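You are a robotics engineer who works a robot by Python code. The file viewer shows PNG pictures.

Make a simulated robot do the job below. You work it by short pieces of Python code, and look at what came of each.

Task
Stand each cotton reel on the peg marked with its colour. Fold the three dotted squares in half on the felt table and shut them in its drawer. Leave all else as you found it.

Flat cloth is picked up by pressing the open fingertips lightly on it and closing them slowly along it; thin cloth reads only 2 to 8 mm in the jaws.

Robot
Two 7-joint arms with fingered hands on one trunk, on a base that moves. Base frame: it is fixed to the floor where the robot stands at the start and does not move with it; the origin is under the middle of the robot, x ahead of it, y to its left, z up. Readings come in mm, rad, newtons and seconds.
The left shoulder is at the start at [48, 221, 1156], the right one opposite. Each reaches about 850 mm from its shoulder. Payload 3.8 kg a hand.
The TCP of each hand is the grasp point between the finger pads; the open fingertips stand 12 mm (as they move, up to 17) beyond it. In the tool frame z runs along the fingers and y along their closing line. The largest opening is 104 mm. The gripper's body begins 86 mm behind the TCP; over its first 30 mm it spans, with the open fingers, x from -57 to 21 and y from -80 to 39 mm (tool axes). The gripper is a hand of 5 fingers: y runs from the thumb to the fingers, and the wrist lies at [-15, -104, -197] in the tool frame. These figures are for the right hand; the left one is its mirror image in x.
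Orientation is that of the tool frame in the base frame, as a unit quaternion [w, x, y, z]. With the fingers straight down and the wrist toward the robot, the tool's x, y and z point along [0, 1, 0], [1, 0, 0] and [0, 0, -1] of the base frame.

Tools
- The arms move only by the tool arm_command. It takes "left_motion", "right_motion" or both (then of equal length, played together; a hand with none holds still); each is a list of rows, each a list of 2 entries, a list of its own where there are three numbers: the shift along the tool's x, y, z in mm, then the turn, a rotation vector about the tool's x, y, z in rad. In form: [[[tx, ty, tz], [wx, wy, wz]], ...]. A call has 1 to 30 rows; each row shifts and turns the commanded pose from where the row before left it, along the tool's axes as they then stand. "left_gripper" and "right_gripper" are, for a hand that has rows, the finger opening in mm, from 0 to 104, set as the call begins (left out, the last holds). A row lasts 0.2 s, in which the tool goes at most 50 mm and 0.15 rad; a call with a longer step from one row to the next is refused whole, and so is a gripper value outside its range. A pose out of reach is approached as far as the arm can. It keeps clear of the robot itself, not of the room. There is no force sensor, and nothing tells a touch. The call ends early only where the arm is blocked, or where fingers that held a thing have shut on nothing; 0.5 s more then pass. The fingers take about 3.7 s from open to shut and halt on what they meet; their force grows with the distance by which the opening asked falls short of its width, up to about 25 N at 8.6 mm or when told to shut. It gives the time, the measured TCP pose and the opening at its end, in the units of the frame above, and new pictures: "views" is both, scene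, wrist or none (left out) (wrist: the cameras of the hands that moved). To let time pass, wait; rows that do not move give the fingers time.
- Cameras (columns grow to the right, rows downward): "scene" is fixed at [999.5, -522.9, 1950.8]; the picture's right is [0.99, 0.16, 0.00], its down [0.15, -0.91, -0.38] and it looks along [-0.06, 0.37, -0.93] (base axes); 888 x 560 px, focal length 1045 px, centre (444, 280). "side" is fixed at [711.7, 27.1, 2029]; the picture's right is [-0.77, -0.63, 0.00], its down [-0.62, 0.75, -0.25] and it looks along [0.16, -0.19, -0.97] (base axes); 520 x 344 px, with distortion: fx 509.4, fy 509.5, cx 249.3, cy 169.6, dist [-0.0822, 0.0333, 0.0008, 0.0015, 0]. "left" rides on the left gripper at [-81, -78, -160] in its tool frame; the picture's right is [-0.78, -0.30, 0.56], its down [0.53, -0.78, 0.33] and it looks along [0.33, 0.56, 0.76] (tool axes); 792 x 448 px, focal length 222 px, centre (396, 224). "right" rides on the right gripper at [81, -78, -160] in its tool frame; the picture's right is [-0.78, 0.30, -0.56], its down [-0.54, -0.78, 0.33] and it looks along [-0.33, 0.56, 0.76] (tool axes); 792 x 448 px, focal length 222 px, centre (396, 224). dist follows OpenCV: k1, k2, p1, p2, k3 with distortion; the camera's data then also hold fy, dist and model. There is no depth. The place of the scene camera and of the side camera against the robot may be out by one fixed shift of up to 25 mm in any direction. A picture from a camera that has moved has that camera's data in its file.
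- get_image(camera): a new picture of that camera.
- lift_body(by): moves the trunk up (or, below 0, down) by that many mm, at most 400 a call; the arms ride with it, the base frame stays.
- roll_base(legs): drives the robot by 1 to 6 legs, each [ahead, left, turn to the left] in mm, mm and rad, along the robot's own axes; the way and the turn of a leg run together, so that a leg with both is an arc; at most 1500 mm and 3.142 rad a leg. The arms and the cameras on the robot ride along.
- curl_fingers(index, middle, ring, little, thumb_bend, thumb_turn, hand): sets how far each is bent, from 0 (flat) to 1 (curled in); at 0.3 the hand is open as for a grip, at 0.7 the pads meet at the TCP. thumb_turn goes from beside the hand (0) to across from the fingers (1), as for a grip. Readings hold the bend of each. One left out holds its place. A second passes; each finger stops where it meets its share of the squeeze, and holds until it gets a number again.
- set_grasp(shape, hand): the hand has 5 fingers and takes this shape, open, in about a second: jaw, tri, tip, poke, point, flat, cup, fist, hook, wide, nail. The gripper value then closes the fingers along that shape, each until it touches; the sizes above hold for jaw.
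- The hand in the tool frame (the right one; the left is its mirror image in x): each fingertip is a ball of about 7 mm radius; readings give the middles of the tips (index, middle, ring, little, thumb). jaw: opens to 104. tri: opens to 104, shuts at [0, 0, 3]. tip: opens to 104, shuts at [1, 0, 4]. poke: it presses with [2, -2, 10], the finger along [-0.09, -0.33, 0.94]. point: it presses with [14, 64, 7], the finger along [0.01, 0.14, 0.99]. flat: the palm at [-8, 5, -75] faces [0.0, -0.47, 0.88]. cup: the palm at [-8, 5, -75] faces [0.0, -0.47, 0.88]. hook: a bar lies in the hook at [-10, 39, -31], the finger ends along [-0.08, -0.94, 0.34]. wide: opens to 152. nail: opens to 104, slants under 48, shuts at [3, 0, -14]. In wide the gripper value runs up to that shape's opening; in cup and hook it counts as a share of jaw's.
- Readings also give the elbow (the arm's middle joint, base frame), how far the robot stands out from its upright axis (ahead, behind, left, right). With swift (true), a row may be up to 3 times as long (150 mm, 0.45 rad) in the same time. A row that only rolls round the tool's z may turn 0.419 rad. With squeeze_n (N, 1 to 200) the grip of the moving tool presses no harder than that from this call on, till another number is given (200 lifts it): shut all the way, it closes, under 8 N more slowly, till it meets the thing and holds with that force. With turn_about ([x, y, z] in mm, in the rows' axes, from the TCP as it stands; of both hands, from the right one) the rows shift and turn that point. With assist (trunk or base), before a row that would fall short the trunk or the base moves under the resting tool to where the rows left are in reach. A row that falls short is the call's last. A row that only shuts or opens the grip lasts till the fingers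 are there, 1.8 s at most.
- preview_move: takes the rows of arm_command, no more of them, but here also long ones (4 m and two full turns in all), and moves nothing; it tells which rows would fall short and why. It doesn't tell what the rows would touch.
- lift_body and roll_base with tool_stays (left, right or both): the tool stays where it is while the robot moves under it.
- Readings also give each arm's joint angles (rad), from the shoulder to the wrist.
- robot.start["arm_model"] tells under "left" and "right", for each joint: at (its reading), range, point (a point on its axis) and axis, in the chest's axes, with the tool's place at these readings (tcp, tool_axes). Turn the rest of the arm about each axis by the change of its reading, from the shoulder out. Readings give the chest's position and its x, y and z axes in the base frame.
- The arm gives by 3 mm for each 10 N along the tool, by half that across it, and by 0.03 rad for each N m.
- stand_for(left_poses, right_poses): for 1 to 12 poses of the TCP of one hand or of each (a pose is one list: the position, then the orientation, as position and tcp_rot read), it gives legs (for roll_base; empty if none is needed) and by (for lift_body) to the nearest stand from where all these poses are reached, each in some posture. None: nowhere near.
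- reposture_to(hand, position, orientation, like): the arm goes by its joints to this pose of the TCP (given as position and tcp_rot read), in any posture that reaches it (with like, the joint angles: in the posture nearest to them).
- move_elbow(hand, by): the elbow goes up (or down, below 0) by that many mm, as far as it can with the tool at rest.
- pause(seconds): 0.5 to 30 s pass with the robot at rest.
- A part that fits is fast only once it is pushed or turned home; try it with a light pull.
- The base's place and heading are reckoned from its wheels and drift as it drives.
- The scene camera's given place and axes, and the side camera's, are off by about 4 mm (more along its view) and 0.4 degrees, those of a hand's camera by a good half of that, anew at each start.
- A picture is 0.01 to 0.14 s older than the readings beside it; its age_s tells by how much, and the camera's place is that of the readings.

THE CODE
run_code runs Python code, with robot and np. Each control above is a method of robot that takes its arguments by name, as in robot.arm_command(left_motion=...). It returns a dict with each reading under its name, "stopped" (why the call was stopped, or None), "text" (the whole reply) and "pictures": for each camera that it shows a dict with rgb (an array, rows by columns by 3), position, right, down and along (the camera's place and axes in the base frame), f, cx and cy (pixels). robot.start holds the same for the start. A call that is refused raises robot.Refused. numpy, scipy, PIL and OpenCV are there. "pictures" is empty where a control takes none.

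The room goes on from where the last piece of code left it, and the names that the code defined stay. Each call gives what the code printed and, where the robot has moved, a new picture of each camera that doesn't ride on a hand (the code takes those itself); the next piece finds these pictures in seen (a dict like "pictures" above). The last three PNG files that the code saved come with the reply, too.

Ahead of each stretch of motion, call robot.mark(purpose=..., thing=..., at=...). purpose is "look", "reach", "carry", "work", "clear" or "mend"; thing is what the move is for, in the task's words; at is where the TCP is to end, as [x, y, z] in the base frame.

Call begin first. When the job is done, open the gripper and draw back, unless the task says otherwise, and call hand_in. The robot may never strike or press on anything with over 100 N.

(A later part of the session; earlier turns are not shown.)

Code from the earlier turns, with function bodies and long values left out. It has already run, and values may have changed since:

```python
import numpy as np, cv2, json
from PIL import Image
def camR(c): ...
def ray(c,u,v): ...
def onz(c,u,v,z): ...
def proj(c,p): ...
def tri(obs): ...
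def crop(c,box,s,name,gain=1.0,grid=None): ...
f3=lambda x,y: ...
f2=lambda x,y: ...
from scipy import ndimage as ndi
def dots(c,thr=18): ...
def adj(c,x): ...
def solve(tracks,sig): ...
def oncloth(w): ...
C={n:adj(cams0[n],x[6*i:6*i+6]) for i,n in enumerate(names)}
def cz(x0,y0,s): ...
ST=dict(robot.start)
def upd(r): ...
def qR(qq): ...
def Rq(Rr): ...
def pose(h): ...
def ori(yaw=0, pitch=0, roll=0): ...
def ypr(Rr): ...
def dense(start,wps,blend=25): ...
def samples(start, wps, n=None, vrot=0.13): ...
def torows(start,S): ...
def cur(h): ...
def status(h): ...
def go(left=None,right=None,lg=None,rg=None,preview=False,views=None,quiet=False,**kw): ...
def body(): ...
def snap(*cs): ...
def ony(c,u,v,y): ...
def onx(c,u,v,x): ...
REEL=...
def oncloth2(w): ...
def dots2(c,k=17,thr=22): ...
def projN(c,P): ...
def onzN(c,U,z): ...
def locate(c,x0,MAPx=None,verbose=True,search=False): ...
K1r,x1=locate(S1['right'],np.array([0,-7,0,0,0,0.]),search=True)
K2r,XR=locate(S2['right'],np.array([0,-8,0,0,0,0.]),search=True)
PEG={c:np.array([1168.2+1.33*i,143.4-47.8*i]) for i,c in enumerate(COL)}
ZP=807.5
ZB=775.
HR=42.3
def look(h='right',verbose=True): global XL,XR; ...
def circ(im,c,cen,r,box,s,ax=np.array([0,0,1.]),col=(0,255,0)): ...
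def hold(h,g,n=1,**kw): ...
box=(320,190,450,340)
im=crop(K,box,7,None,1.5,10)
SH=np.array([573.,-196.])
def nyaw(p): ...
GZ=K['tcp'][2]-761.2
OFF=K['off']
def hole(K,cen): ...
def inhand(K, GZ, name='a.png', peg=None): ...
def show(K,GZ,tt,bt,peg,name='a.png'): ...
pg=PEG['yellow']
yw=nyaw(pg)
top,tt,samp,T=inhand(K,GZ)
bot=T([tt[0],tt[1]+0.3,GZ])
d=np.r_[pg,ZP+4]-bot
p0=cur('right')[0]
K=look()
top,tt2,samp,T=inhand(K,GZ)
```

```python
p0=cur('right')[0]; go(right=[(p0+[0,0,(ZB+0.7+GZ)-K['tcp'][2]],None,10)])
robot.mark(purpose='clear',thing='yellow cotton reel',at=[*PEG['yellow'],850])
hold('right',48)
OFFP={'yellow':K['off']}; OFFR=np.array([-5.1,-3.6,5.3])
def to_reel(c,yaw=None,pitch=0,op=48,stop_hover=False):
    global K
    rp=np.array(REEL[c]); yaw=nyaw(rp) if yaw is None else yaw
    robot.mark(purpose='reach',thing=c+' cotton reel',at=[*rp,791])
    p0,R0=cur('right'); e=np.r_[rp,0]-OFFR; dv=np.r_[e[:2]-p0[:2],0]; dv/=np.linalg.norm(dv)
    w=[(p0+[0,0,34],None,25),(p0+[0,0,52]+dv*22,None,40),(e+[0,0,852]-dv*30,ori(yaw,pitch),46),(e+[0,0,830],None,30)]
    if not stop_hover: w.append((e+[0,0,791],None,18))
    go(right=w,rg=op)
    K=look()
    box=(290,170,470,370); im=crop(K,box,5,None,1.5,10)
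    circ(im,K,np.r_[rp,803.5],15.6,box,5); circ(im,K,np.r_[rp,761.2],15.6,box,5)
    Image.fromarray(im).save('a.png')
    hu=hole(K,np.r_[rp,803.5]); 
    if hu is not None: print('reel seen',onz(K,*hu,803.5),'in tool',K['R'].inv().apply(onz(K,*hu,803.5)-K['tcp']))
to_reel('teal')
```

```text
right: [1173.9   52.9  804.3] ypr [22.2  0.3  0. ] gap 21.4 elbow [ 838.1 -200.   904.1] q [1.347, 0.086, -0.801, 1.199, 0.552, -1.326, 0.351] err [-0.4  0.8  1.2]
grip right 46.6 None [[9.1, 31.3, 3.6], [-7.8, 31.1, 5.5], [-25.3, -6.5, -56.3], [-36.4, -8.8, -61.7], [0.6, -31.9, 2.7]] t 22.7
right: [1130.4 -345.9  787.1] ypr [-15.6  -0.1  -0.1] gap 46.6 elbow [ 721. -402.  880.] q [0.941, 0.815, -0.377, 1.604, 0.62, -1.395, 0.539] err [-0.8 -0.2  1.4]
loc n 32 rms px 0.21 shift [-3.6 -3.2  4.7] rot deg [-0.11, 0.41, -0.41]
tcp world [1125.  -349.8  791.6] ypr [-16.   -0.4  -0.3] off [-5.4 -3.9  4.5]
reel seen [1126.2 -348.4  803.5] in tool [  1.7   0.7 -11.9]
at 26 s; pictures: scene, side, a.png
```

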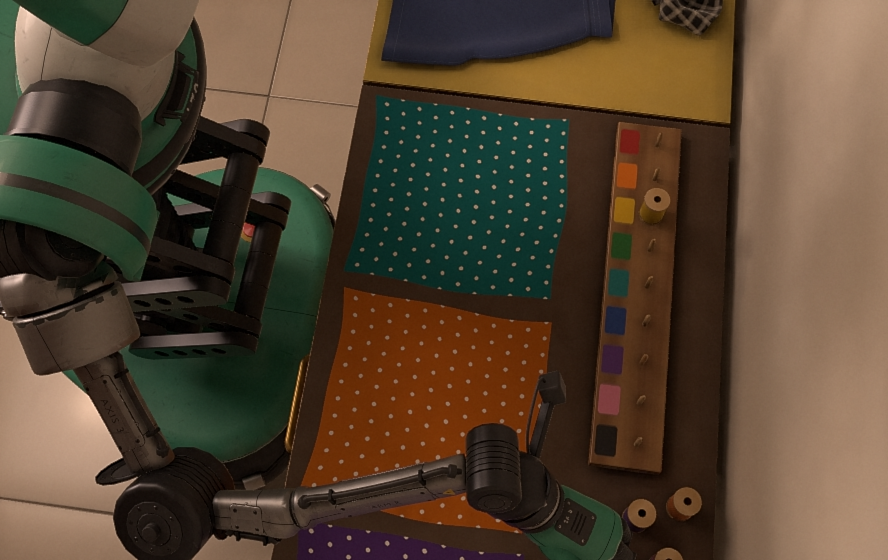

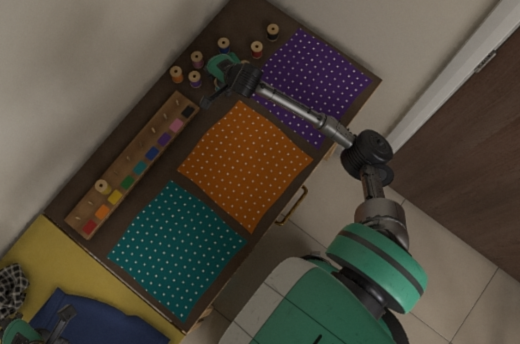

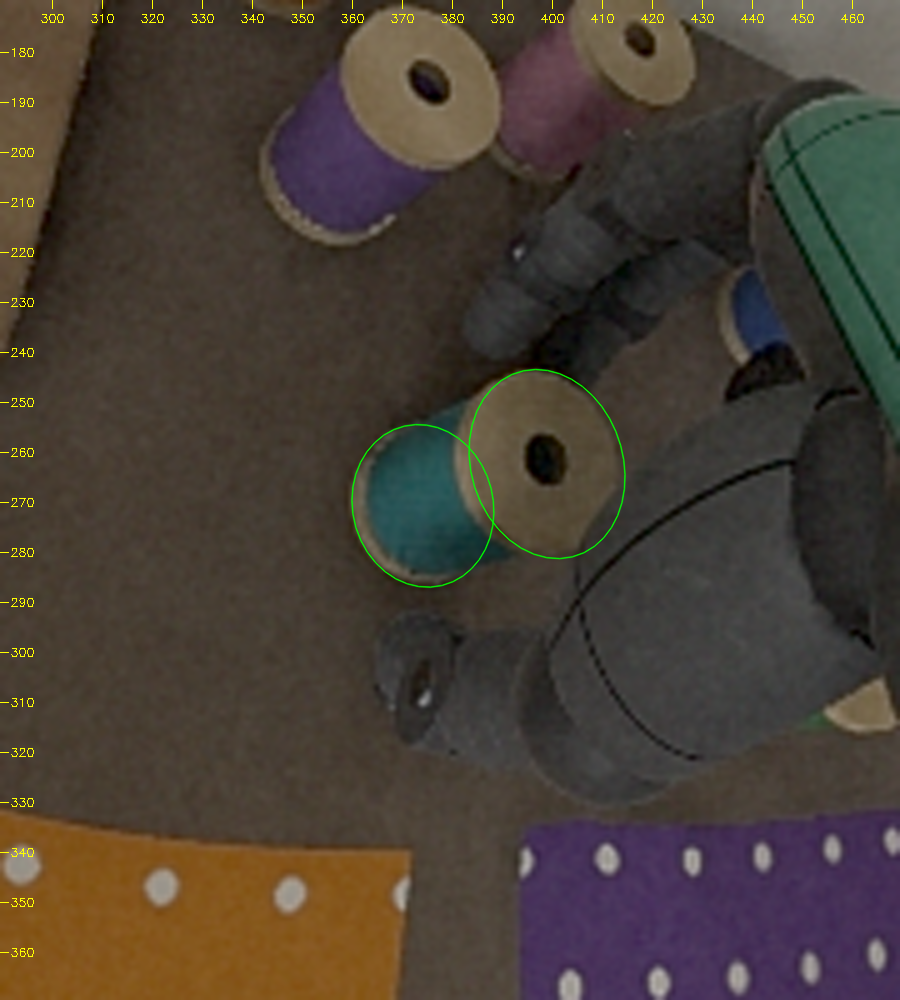

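```python
def offpeg(pg):
    t=(pg[1]+288)/(48+288); return OFFR*(1-t)+OFFP['yellow']*t
def carry(c,yaw=None,pitch=0,grip=True):
    global K,GZ,tt,pg,T,top
    if grip:
        GZ=K['tcp'][2]-761.2
        hold('right',0,squeeze_n=8)
    pg=PEG[c]; yw=nyaw(pg) if yaw is None else yaw; Rr=ori(yw,pitch)
    robot.mark(purpose='carry',thing=c+' cotton reel',at=[*pg,806])
    p0,R0=cur('right'); e=np.r_[pg,0]-offpeg(pg)-ori(yw).apply([-1.5,-1.2,0]); dv=np.r_[e[:2]-p0[:2],0]; dv/=np.linalg.norm(dv)
    go(right=[(p0+[0,0,40],None,25),(p0+[0,0,76]+dv*22,None,40),(e+[0,0,868]-dv*25,Rr,46),(e+[0,0,852],None,22)])
    K=look(); top,tt,samp,T=inhand(K,GZ); print('gap',ST['right_finger_gap'],'top tool',tt,'world',top,'peg',pg,'bottom',T([tt[0],tt[1],GZ]))
    show(K,GZ,tt,tt,pg)
carry('teal')
```

```text
grip right 21.6 None [[8.6, 16.2, 3.6], [-8.9, 17.6, 3.7], [-24.7, -7.2, -61.5], [-35.4, -7.6, -66.3], [-0.7, -21.3, 3.1]] t 27.6
right: [1177.4  -42.   849.9] ypr [14.  -0.2  0.1] gap 21.8 elbow [ 835.2 -255.   912. ] q [1.361, 0.271, -0.717, 1.358, 0.602, -1.466, 0.396] err [-0.3  0.6  1.1]
loc n 20 rms px 0.25 shift [-2.3 -2.8  3.7] rot deg [0.05, 0.26, -0.42]
tcp world [1173.9  -45.4  853.2] ypr [13.6 -0.5  0.2] off [-3.5 -3.4  3.3]
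gap 21.8 top tool [  1.2  -1.3 -11.9] world [1172.5  -44.6  865. ] peg [1173.5  -47.8] bottom [1172.1  -44.5  822.7]
at 30 s; pictures: scene, side, a.png
```

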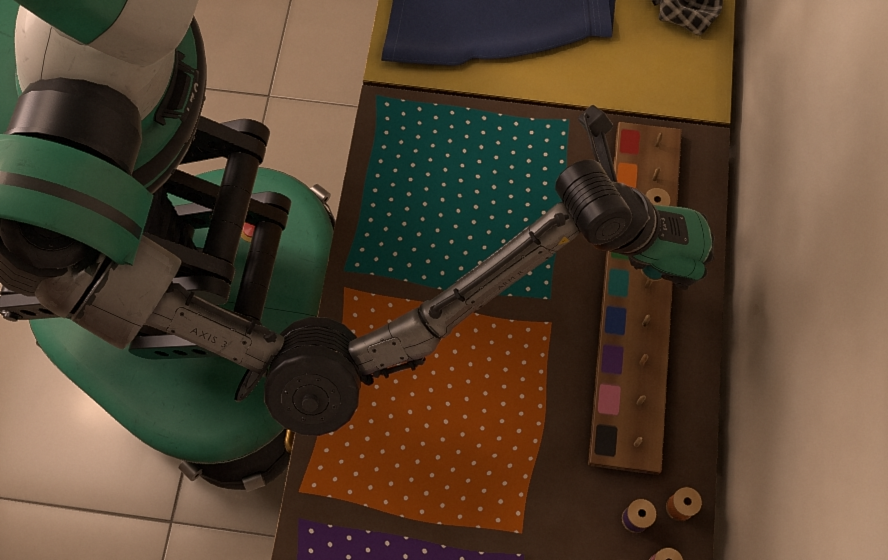

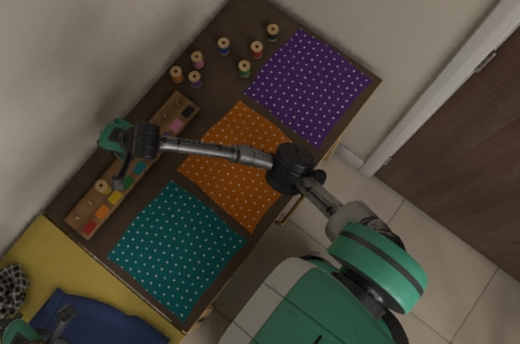

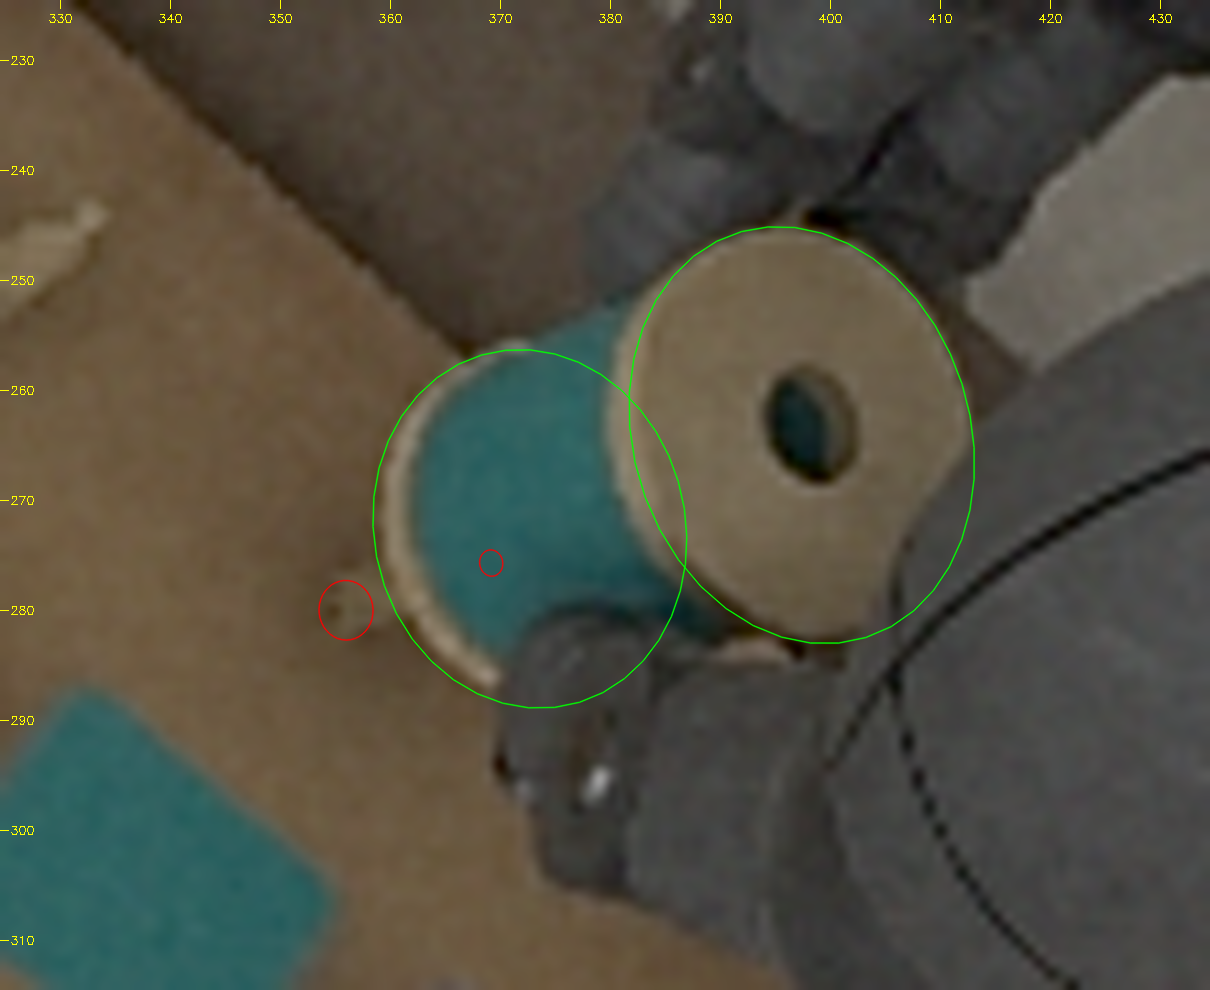

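```python
def insert(c,du=0,dv=0,op=48,dz=0):
    global K
    n=K['R'].apply([0,0,1.]); b0=T([tt[0],tt[1],GZ]); u=proj(K,b0)+[du,dv]; o,d=ray(K,*u); bot=o+d*((b0-o)@n)/(d@n)
    d=np.r_[pg,ZP+4]-bot; p0=cur('right')[0]; print('shift',d)
    r=go(right=[(p0+d,None,12),(p0+d+[0,0,-12],None,7),(p0+d+[0,0,ZB+0.5-(ZP+4)+dz],None,11)])
    K=look(); top2,tt2,_,_=inhand(K,GZ); print('seated: in-hand move',tt2-tt,'top',top2,'peg',pg)
    show(K,GZ,tt2,tt2,pg,'b.png')
    if r['stopped'] or np.linalg.norm(tt2-tt)>2.8: print('NOT RELEASED'); return False
    robot.mark(purpose='clear',thing=c+' cotton reel',at=[*pg,850])
    hold('right',op); return True
if insert('teal',0.9,-0.8): to_reel('green')
```

```text
shift [  0.1  -3.  -11.2]
right: [1176.7  -45.4  802.5] ypr [14.  -0.1  0.2] gap 21.9 elbow [ 823.  -259.9  890. ] q [1.274, 0.288, -0.731, 1.363, 0.569, -1.381, 0.398] err [-1.2  0.2  0.9]
loc n 11 rms px 0.3 shift [-3.  -3.4  3.9] rot deg [0.11, 0.17, -0.47]
tcp world [1172.8  -49.2  806. ] ypr [13.5 -0.3  0.3] off [-3.9 -3.8  3.5]
seated: in-hand move [ 0.7  0.7 -0. ] top [1171.9  -47.6  817.9] peg [1173.5  -47.8]
grip right 47.2 None [[8.9, 30.7, 4.2], [-7.4, 31.9, 3.4], [-25.4, -6.0, -56.4], [-37.5, -7.6, -62.6], [0.2, -32.3, 3.1]] t 33.2
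right: [1111.5 -422.9  787. ] ypr [-23.    0.1   0.1] gap 47.2 elbow [ 694.  -426.9  893. ] q [0.86, 0.941, -0.288, 1.571, 0.672, -1.349, 0.562] err [-0.6 -1.   1.3]
loc n 48 rms px 0.25 shift [-5.3 -3.3  5.3] rot deg [-0.14, 0.02, -0.43]
tcp world [1105.4 -426.9  792.5] ypr [-23.4   0.1  -0. ] off [-6.1 -4.   5.5]
reel seen [1106.8 -425.3  803.5] in tool [  2.    0.7 -11. ]
at 36 s; pictures: scene, side, b.png, a.png
```

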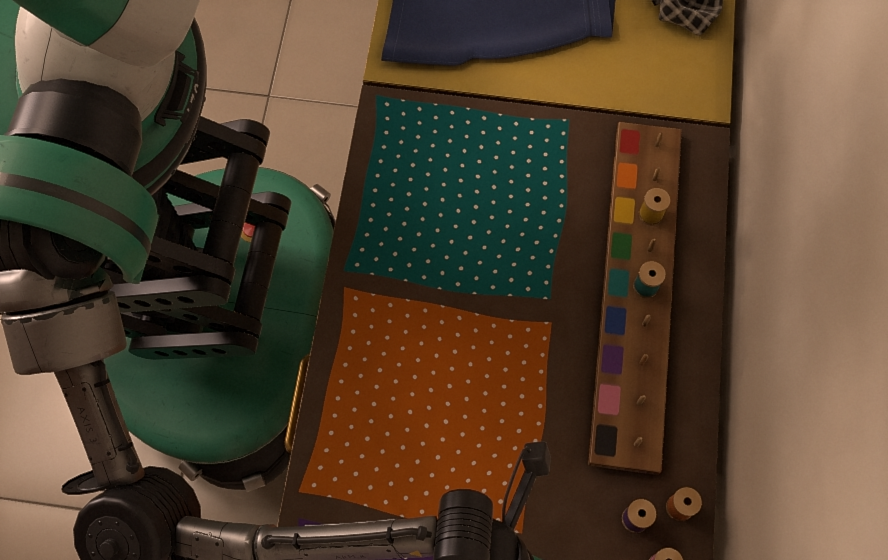

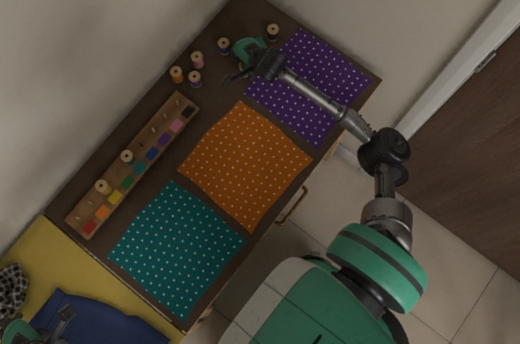

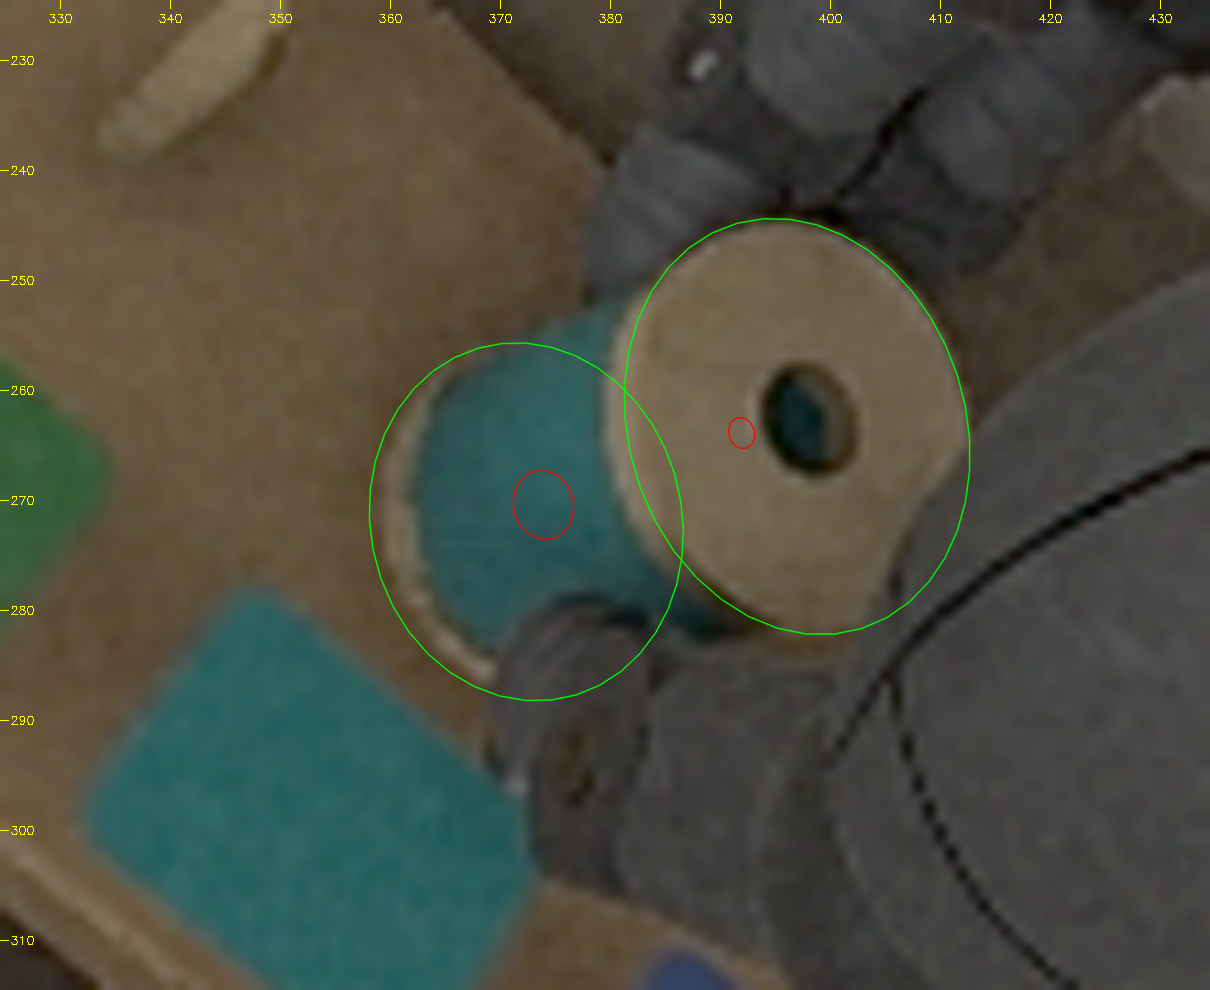

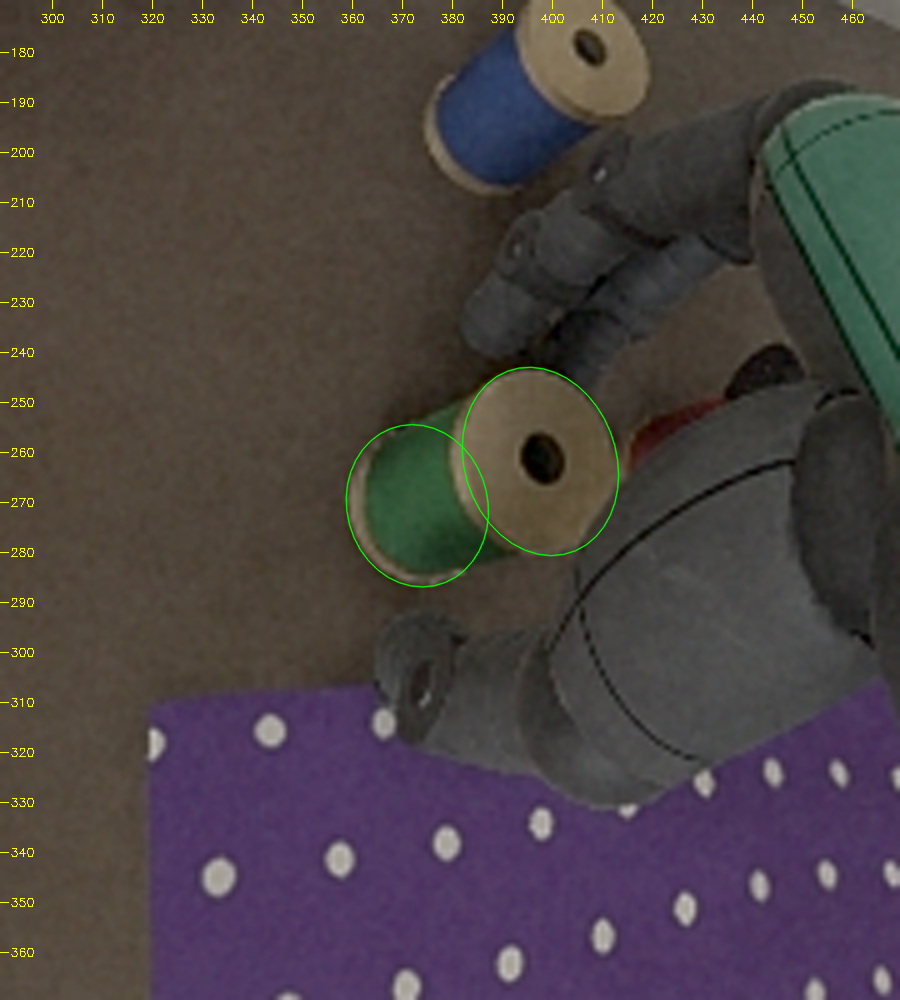

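```python
def carry(c,yaw=None,pitch=0,grip=True):
    global K,GZ,tt,pg,T,top
    if grip:
        GZ=K['tcp'][2]-761.2
        hold('right',0,squeeze_n=8)
    pg=PEG[c]; yw=nyaw(pg) if yaw is None else yaw; Rr=ori(yw,pitch)
    robot.mark(purpose='carry',thing=c+' cotton reel',at=[*pg,806])
    p0,R0=cur('right'); e=np.r_[pg,0]-offpeg(pg)-ori(yw).apply([0.3,-1.2,0])+[.4,-.5,0]; dv=np.r_[e[:2]-p0[:2],0]; dv/=np.linalg.norm(dv)
    go(right=[(p0+[0,0,40],None,25),(p0+[0,0,76]+dv*22,None,40),(e+[0,0,868]-dv*25,Rr,46),(e+[0,0,852],None,22)])
    K=look(); top,tt,samp,T=inhand(K,GZ); print('gap',ST['right_finger_gap'],'top tool',tt,'world',top,'peg',pg,'bottom',T([tt[0],tt[1],GZ]))
    show(K,GZ,tt,tt,pg)
carry('green')
```

```text
grip right 19.8 None [[9.3, 15.9, 3.8], [-9.2, 15.3, 4.3], [-24.9, -7.3, -59.3], [-35.8, -8.4, -66.4], [0.2, -20.9, 3.4]] t 37.9
right: [1176.3    3.7  850.3] ypr [18.   0.1 -0.1] gap 19.7 elbow [ 843.  -227.9  916.1] q [1.393, 0.178, -0.747, 1.295, 0.59, -1.443, 0.374] err [-0.6  0.6  1. ]
loc n 23 rms px 0.23 shift [-1.7 -2.1  3.9] rot deg [-0.17, 0.37, -0.36]
tcp world [1173.2    0.5  853.7] ypr [17.6 -0.3 -0.1] off [-3.1 -3.2  3.4]
gap 19.7 top tool [  2.2  -1.4 -11. ] world [1171.3    2.3  864.8] peg [1172.2    0. ] bottom [1171.1    2.1  822.5]
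at 41 s; pictures: scene, side, a.png
```

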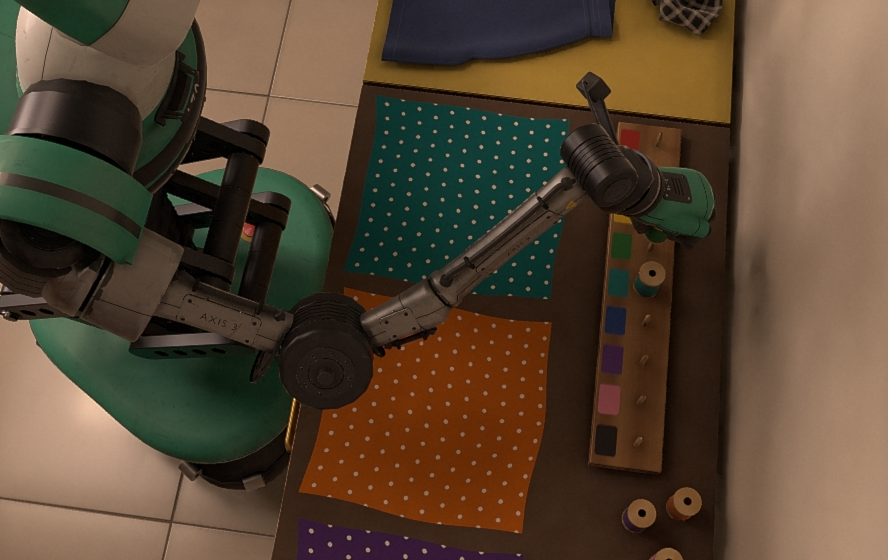

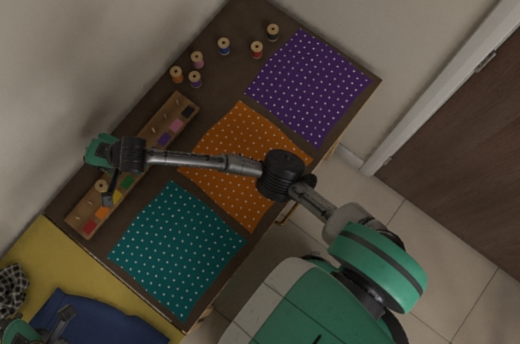

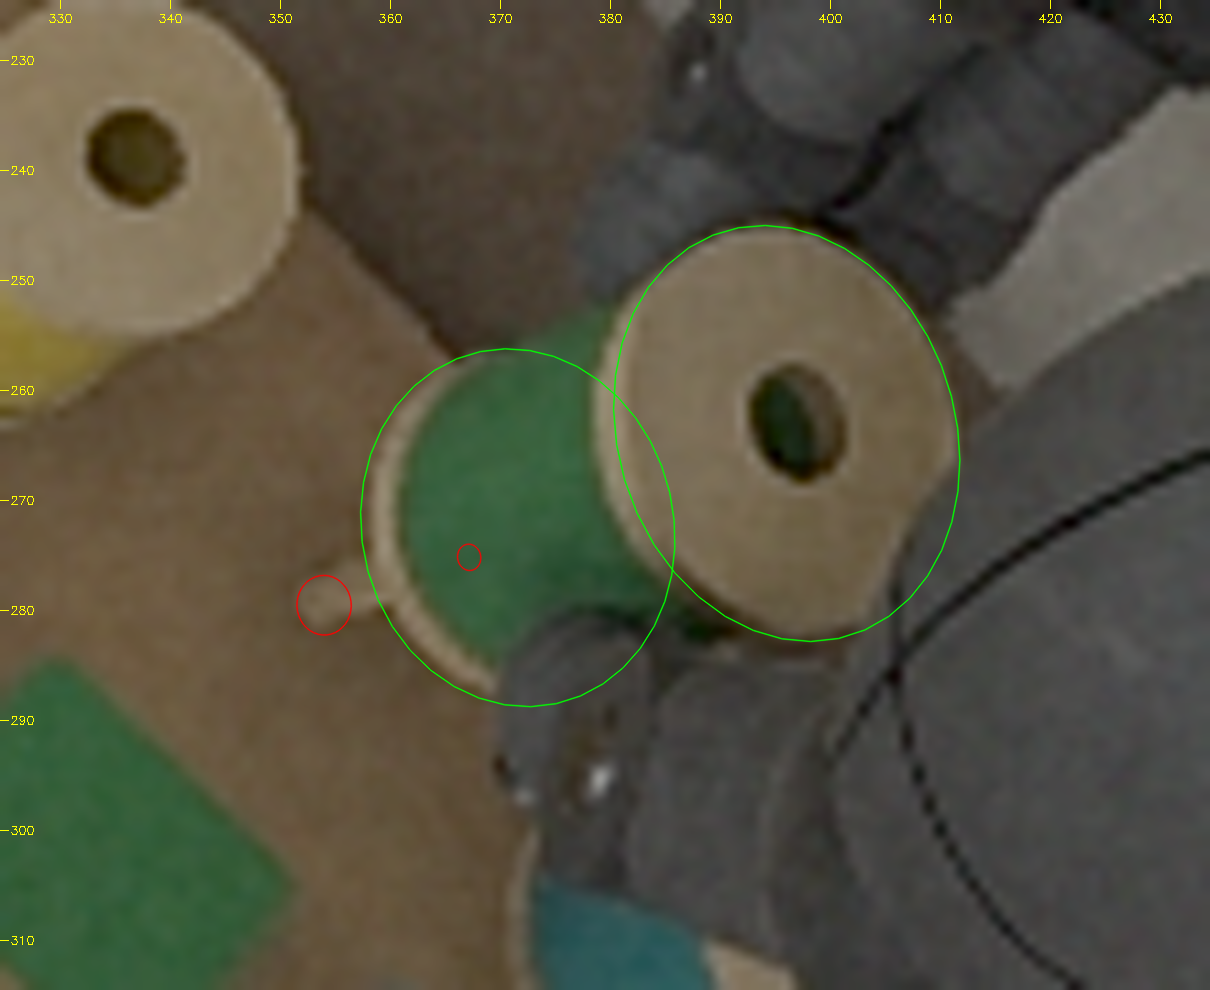

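```python
OFFR=np.array([-6.2,-4.6,6.0])
if insert('green',0.8,-0.5): to_reel('red')
```

```text
shift [  0.1  -1.8 -11. ]
right: [1176.7    1.9  803.8] ypr [18.   0.2 -0. ] gap 19.7 elbow [ 833.  -235.   897.1] q [1.321, 0.204, -0.787, 1.293, 0.576, -1.351, 0.387] err [-0.3  0.7  1.5]
loc n 14 rms px 0.3 shift [-1.9 -2.4  4. ] rot deg [-0.12, 0.38, -0.39]
tcp world [1173.3   -1.5  807.2] ypr [17.6 -0.2 -0. ] off [-3.4 -3.4  3.4]
seated: in-hand move [-0.5 -0.   0. ] top [1171.5   -0.2  818.2] peg [1172.2    0. ]
grip right 46.6 None [[7.7, 31.6, 3.3], [-8.8, 31.4, 4.6], [-24.7, -7.2, -55.3], [-37.4, -7.7, -63.2], [0.1, -32.5, 3.3]] t 44.0
right: [1122.9 -485.5  785.7] ypr [-28.5   0.2   0. ] gap 46.6 elbow [ 704.  -426.9  902. ] q [0.937, 0.935, -0.286, 1.372, 0.66, -1.297, 0.501] err [-0.1 -0.6  0.7]
loc n 32 rms px 0.29 shift [-5.1 -3.9  5.5] rot deg [-0.02, 0.18, -0.48]
tcp world [1116.4 -489.7  791.2] ypr [-29.    0.   -0.1] off [-6.5 -4.2  5.5]
reel seen [1117.1 -488.7  803.5] in tool [  1.1   0.1 -12.3]
at 47 s; pictures: scene, side, b.png, a.png
```

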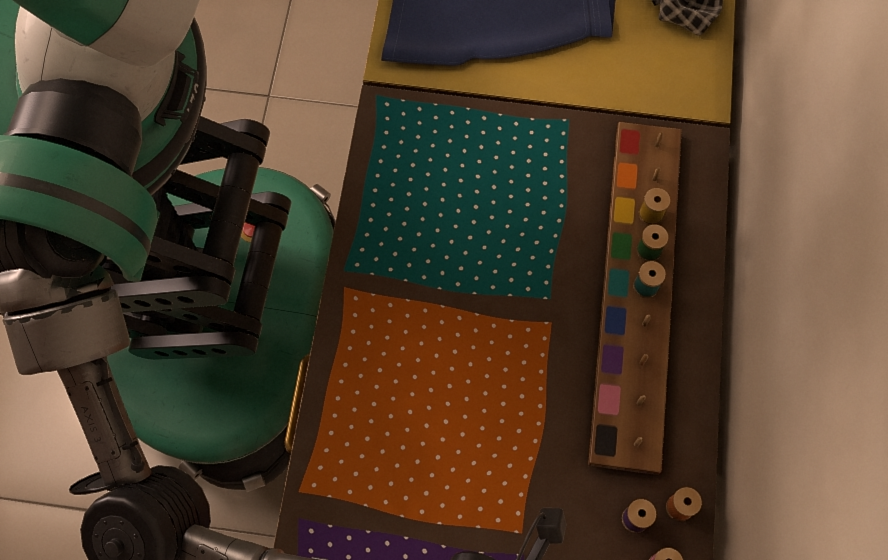

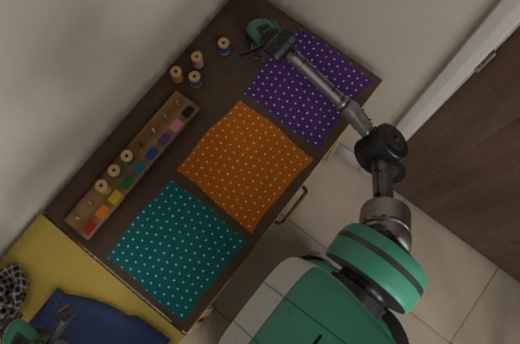

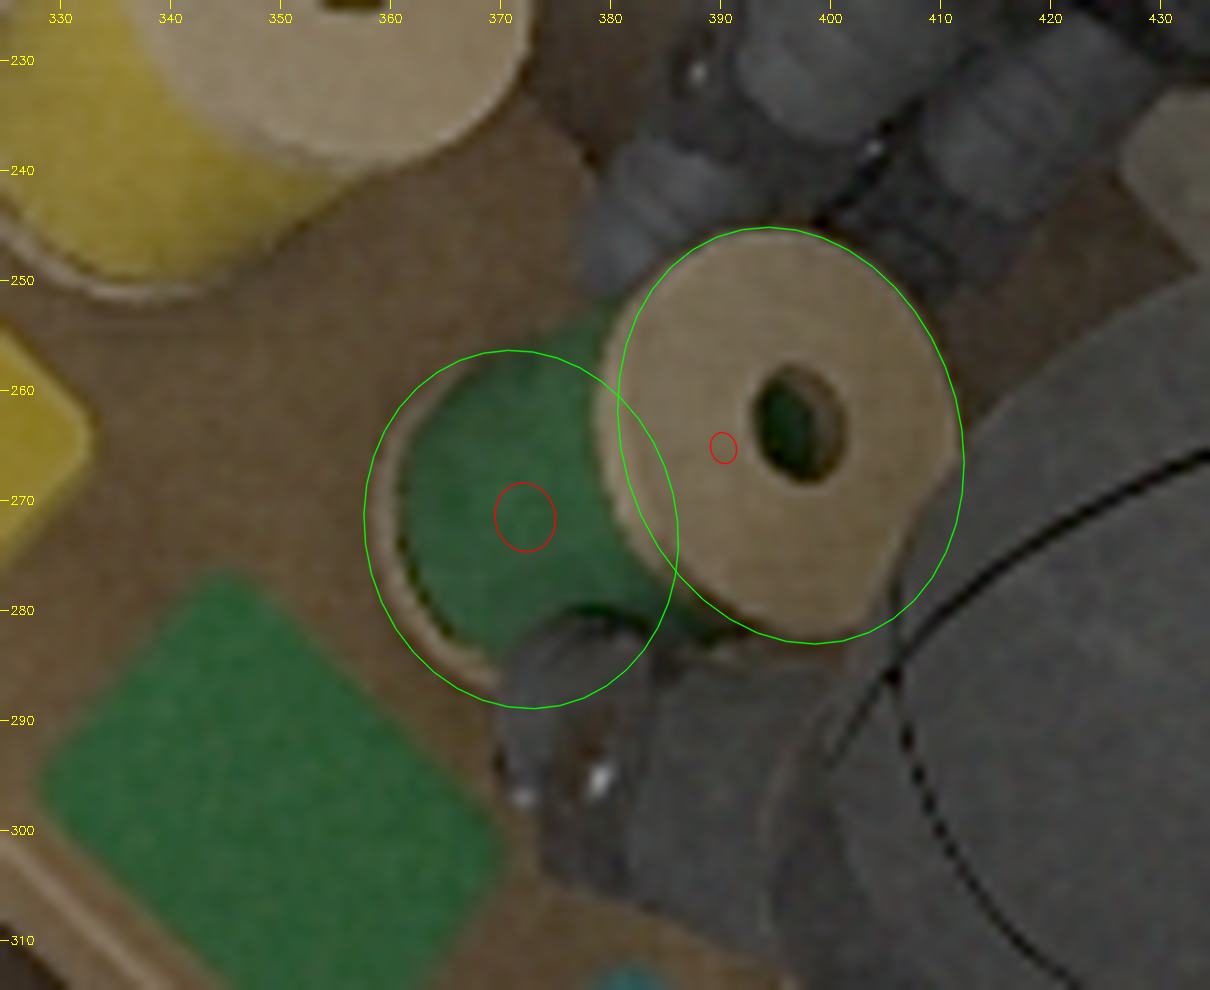

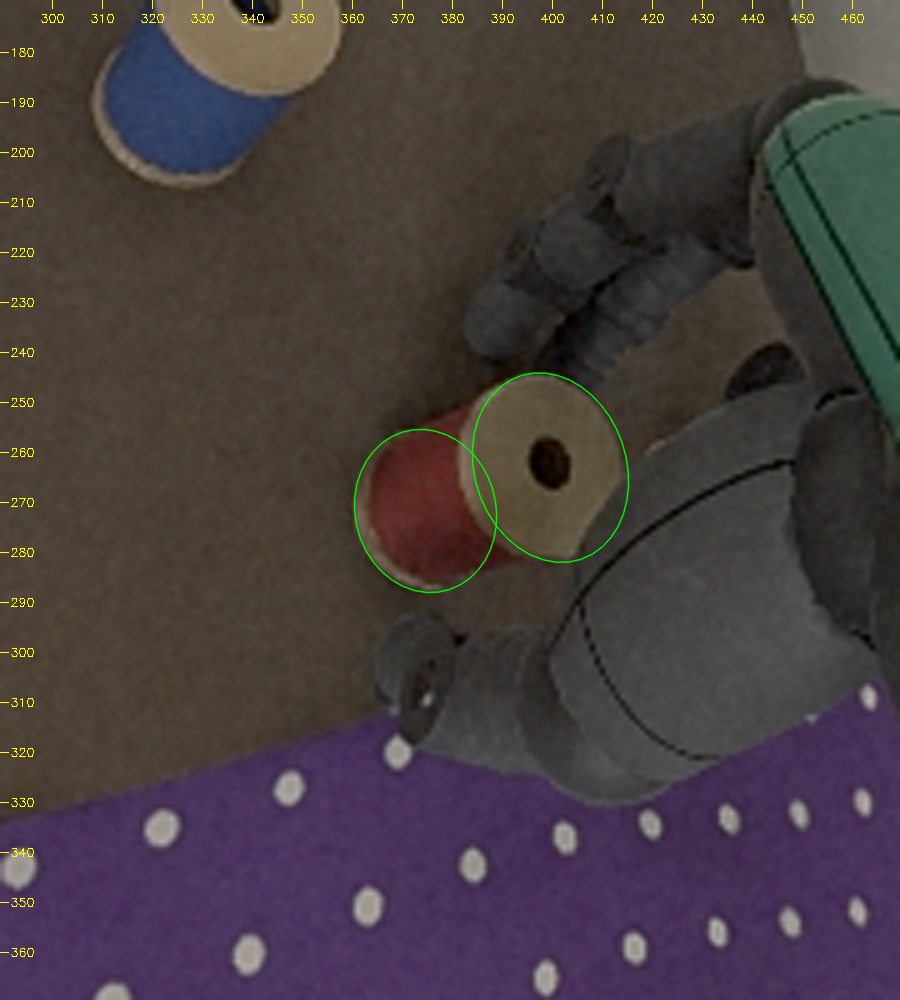

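```python
pg=PEG['red']; e=np.r_[pg,0]-offpeg(pg)
r=go(right=[(cur('right')[0]+[0,0,76],None,45),(e+[0,0,868],ori(nyaw(pg)),46),(e+[0,0,806],None,45)],preview=True)
if 'every row is in reach' in r['text']: carry('red'); crop(K,(0,0,792,448),2,'b.png',1.3)
```

```text
17 rows; every row is in reach
right fingertips at the last pose, as now bent (base frame): [[1192.0, 169.0, 801.0], [1200.0, 155.0, 801.0], [1175.0, 122.0, 861.0], [1179.0, 111.0, 867.0], [1141.0, 131.0, 802.0]]
grip right 24.2 None [[9.2, 15.8, 3.4], [-8.3, 17.6, 3.8], [-24.8, -6.6, -61.5], [-36.0, -6.5, -66.8], [-0.4, -20.3, 2.7]] t 49.1
right: [1170.4  146.8  850.2] ypr [29.7 -0.3 -0. ] gap 23.7 elbow [ 854.9 -140.   975. ] q [1.613, -0.108, -0.997, 0.887, 0.778, -1.236, 0.328] err [-1.2  0.4 -0.5]
loc n 7 rms px 0.07 shift [-1.7 -2.9  4.4] rot deg [0.12, 0.18, -0.45]
tcp world [1168.   143.4  854.2] ypr [29.3 -0.4  0.2] off [-2.4 -3.4  4. ]
gap 23.7 top tool [  0.6   0.1 -12.3] world [1167.9  144.   866.5] peg [1168.2  143.4] bottom [1167.6  144.   824.2]
at 53 s; pictures: scene, side, a.png, b.png
```

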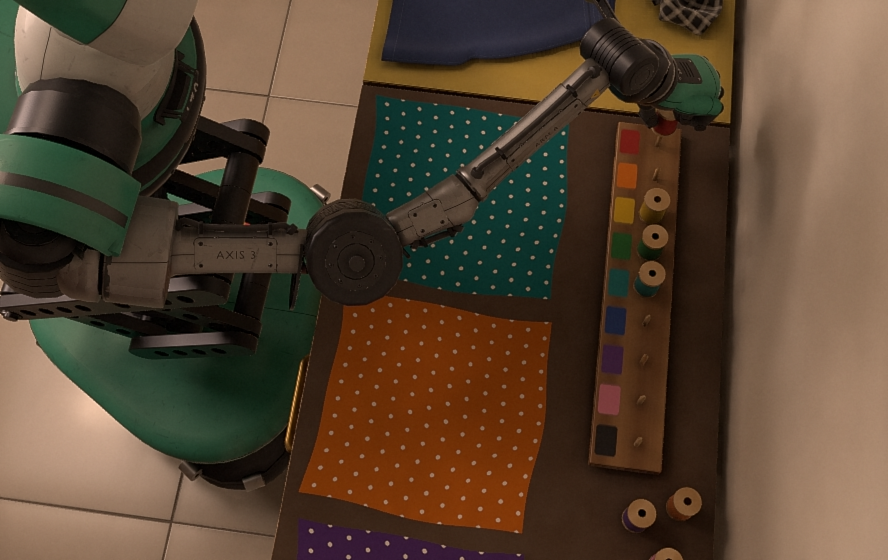

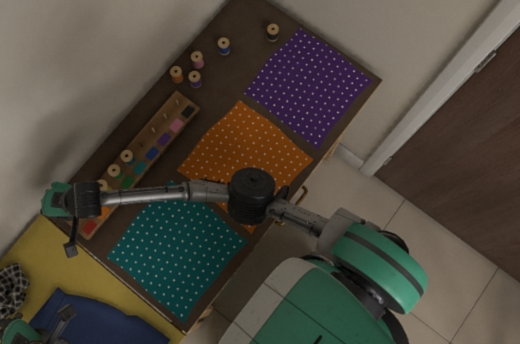

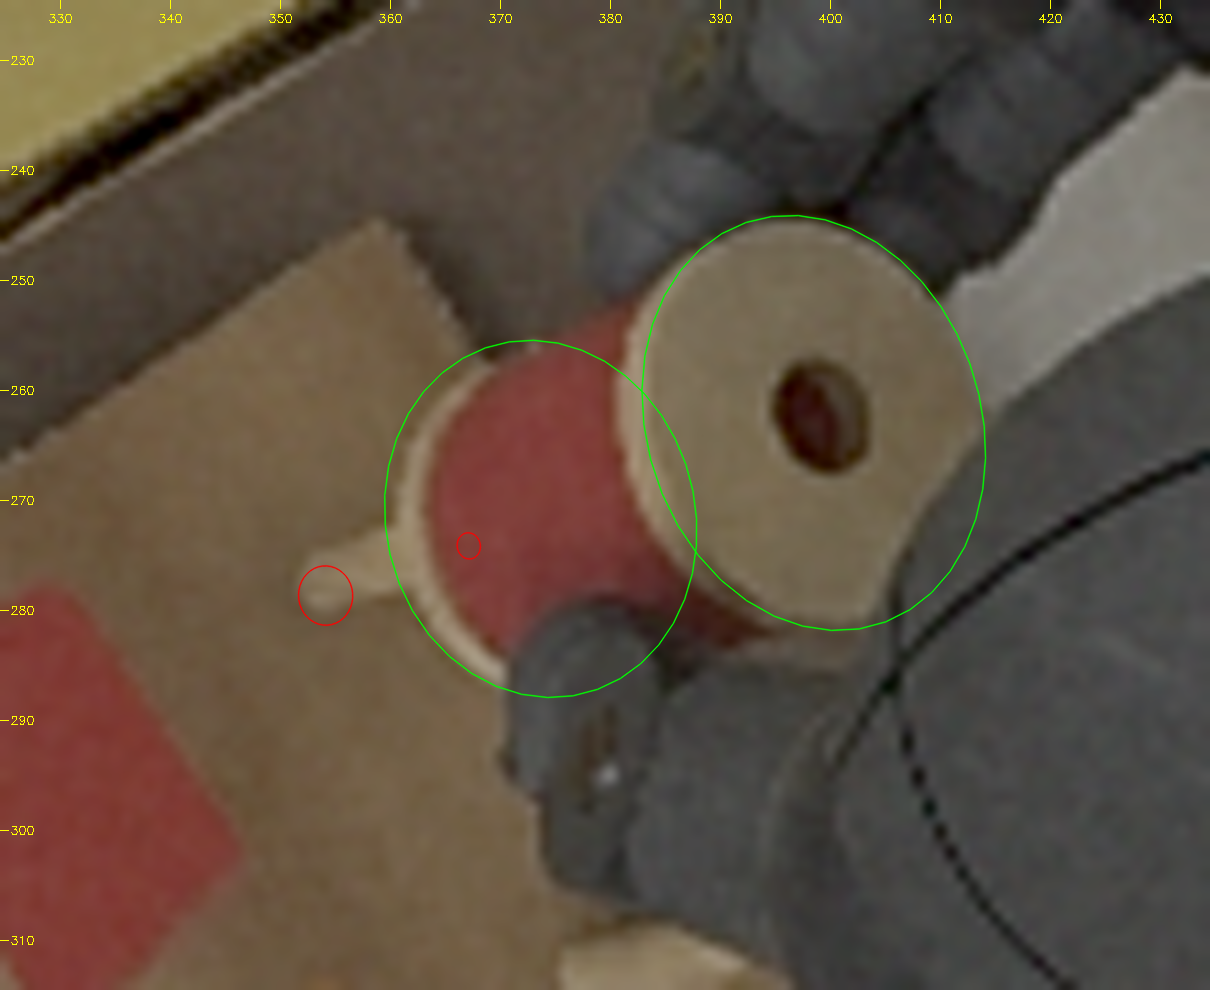

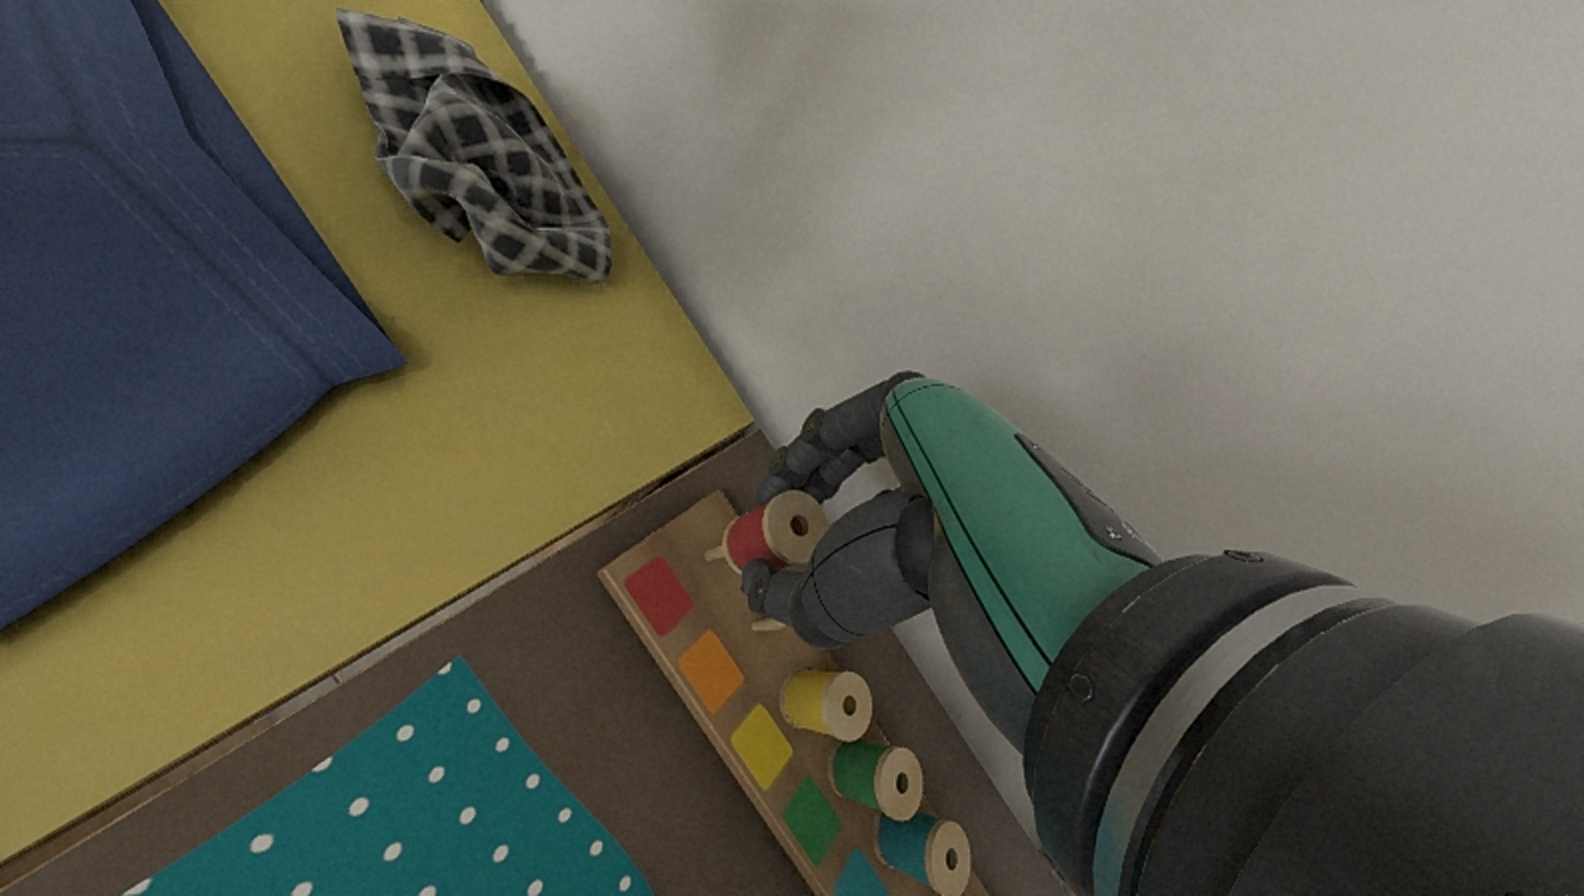

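```python
ok=insert('red',1.0,0.4)
lines=[(C['right'],[f2(1011,216),f2(1300,0)]),(K1r,[f2(965,363),f2(1584,25)]),(K2r,[f2(1030,430),f2(1584,229)])]
A=[];B=[]
for c,ps in lines:
    for p in ps:
        o,d=ray(c,*p); n=np.array([-d[1],d[0]]);n/=np.linalg.norm(n);A.append(n);B.append(n@o[:2]); print(np.degrees(np.arctan2(d[1],d[0])).round(2),o)
w=np.linalg.lstsq(np.array(A),np.array(B),rcond=None)[0]; print('corner',w,np.array(A)@w-B)
print('table right edge',onz(K1r,*f2(973,771),761),onz(K1r,*f2(965,363),761),onz(K2r,*f2(975,890),761))
print('table back edge',onz(K2r,*f2(230,3),761),onz(K2r,*f2(700,292),761),onz(K2r,*f2(845,381),761))
```

```text
shift [ -0.    0.3 -12.7]
right: [1170.8  147.1  802.2] ypr [29.7 -0.3 -0. ] gap 23.7 elbow [ 856.  -150.1  970.2] q [1.616, -0.065, -1.194, 0.88, 0.897, -1.101, 0.393] err [-0.7  0.4  0.2]
loc n 4 rms px 0.03 shift [-1.8 -3.2  4.2] rot deg [0.08, 0.18, -0.57]
tcp world [1168.1  143.1  806.1] ypr [29.2 -0.4  0.1] off [-2.7 -4.   3.9]
seated: in-hand move [ 0.5 -0.4 -0. ] top [1167.5  143.9  818.4] peg [1168.2  143.4]
grip right 47.5 None [[9.3, 31.4, 3.9], [-8.4, 31.2, 4.2], [-25.7, -7.4, -56.2], [-36.5, -7.7, -63.3], [-0.1, -32.0, 2.6]] t 56.1
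-21.48 [ 373.8 -280.1 1015.9]
-22.03 [ 373.8 -280.1 1015.9]
-41.0 [ 820.1 -232.9 1065.7]
-41.34 [ 820.1 -232.9 1065.7]
-52.22 [ 971.6 -226.9 1064.9]
-52.57 [ 971.6 -226.9 1064.9]
corner [1295.6 -648.1] [-4.9  4.7 -1.4  2.3 -2.   1.3]
table right edge [ 806.5 -644.2  761. ] [1285.7 -637.7  761. ] [ 880.1 -637.8  761. ]
table back edge [1268.    50.5  761. ] [1274.9 -263.4  761. ] [1278.8 -434.   761. ]
at 56 s; pictures: scene, side, b.png
```

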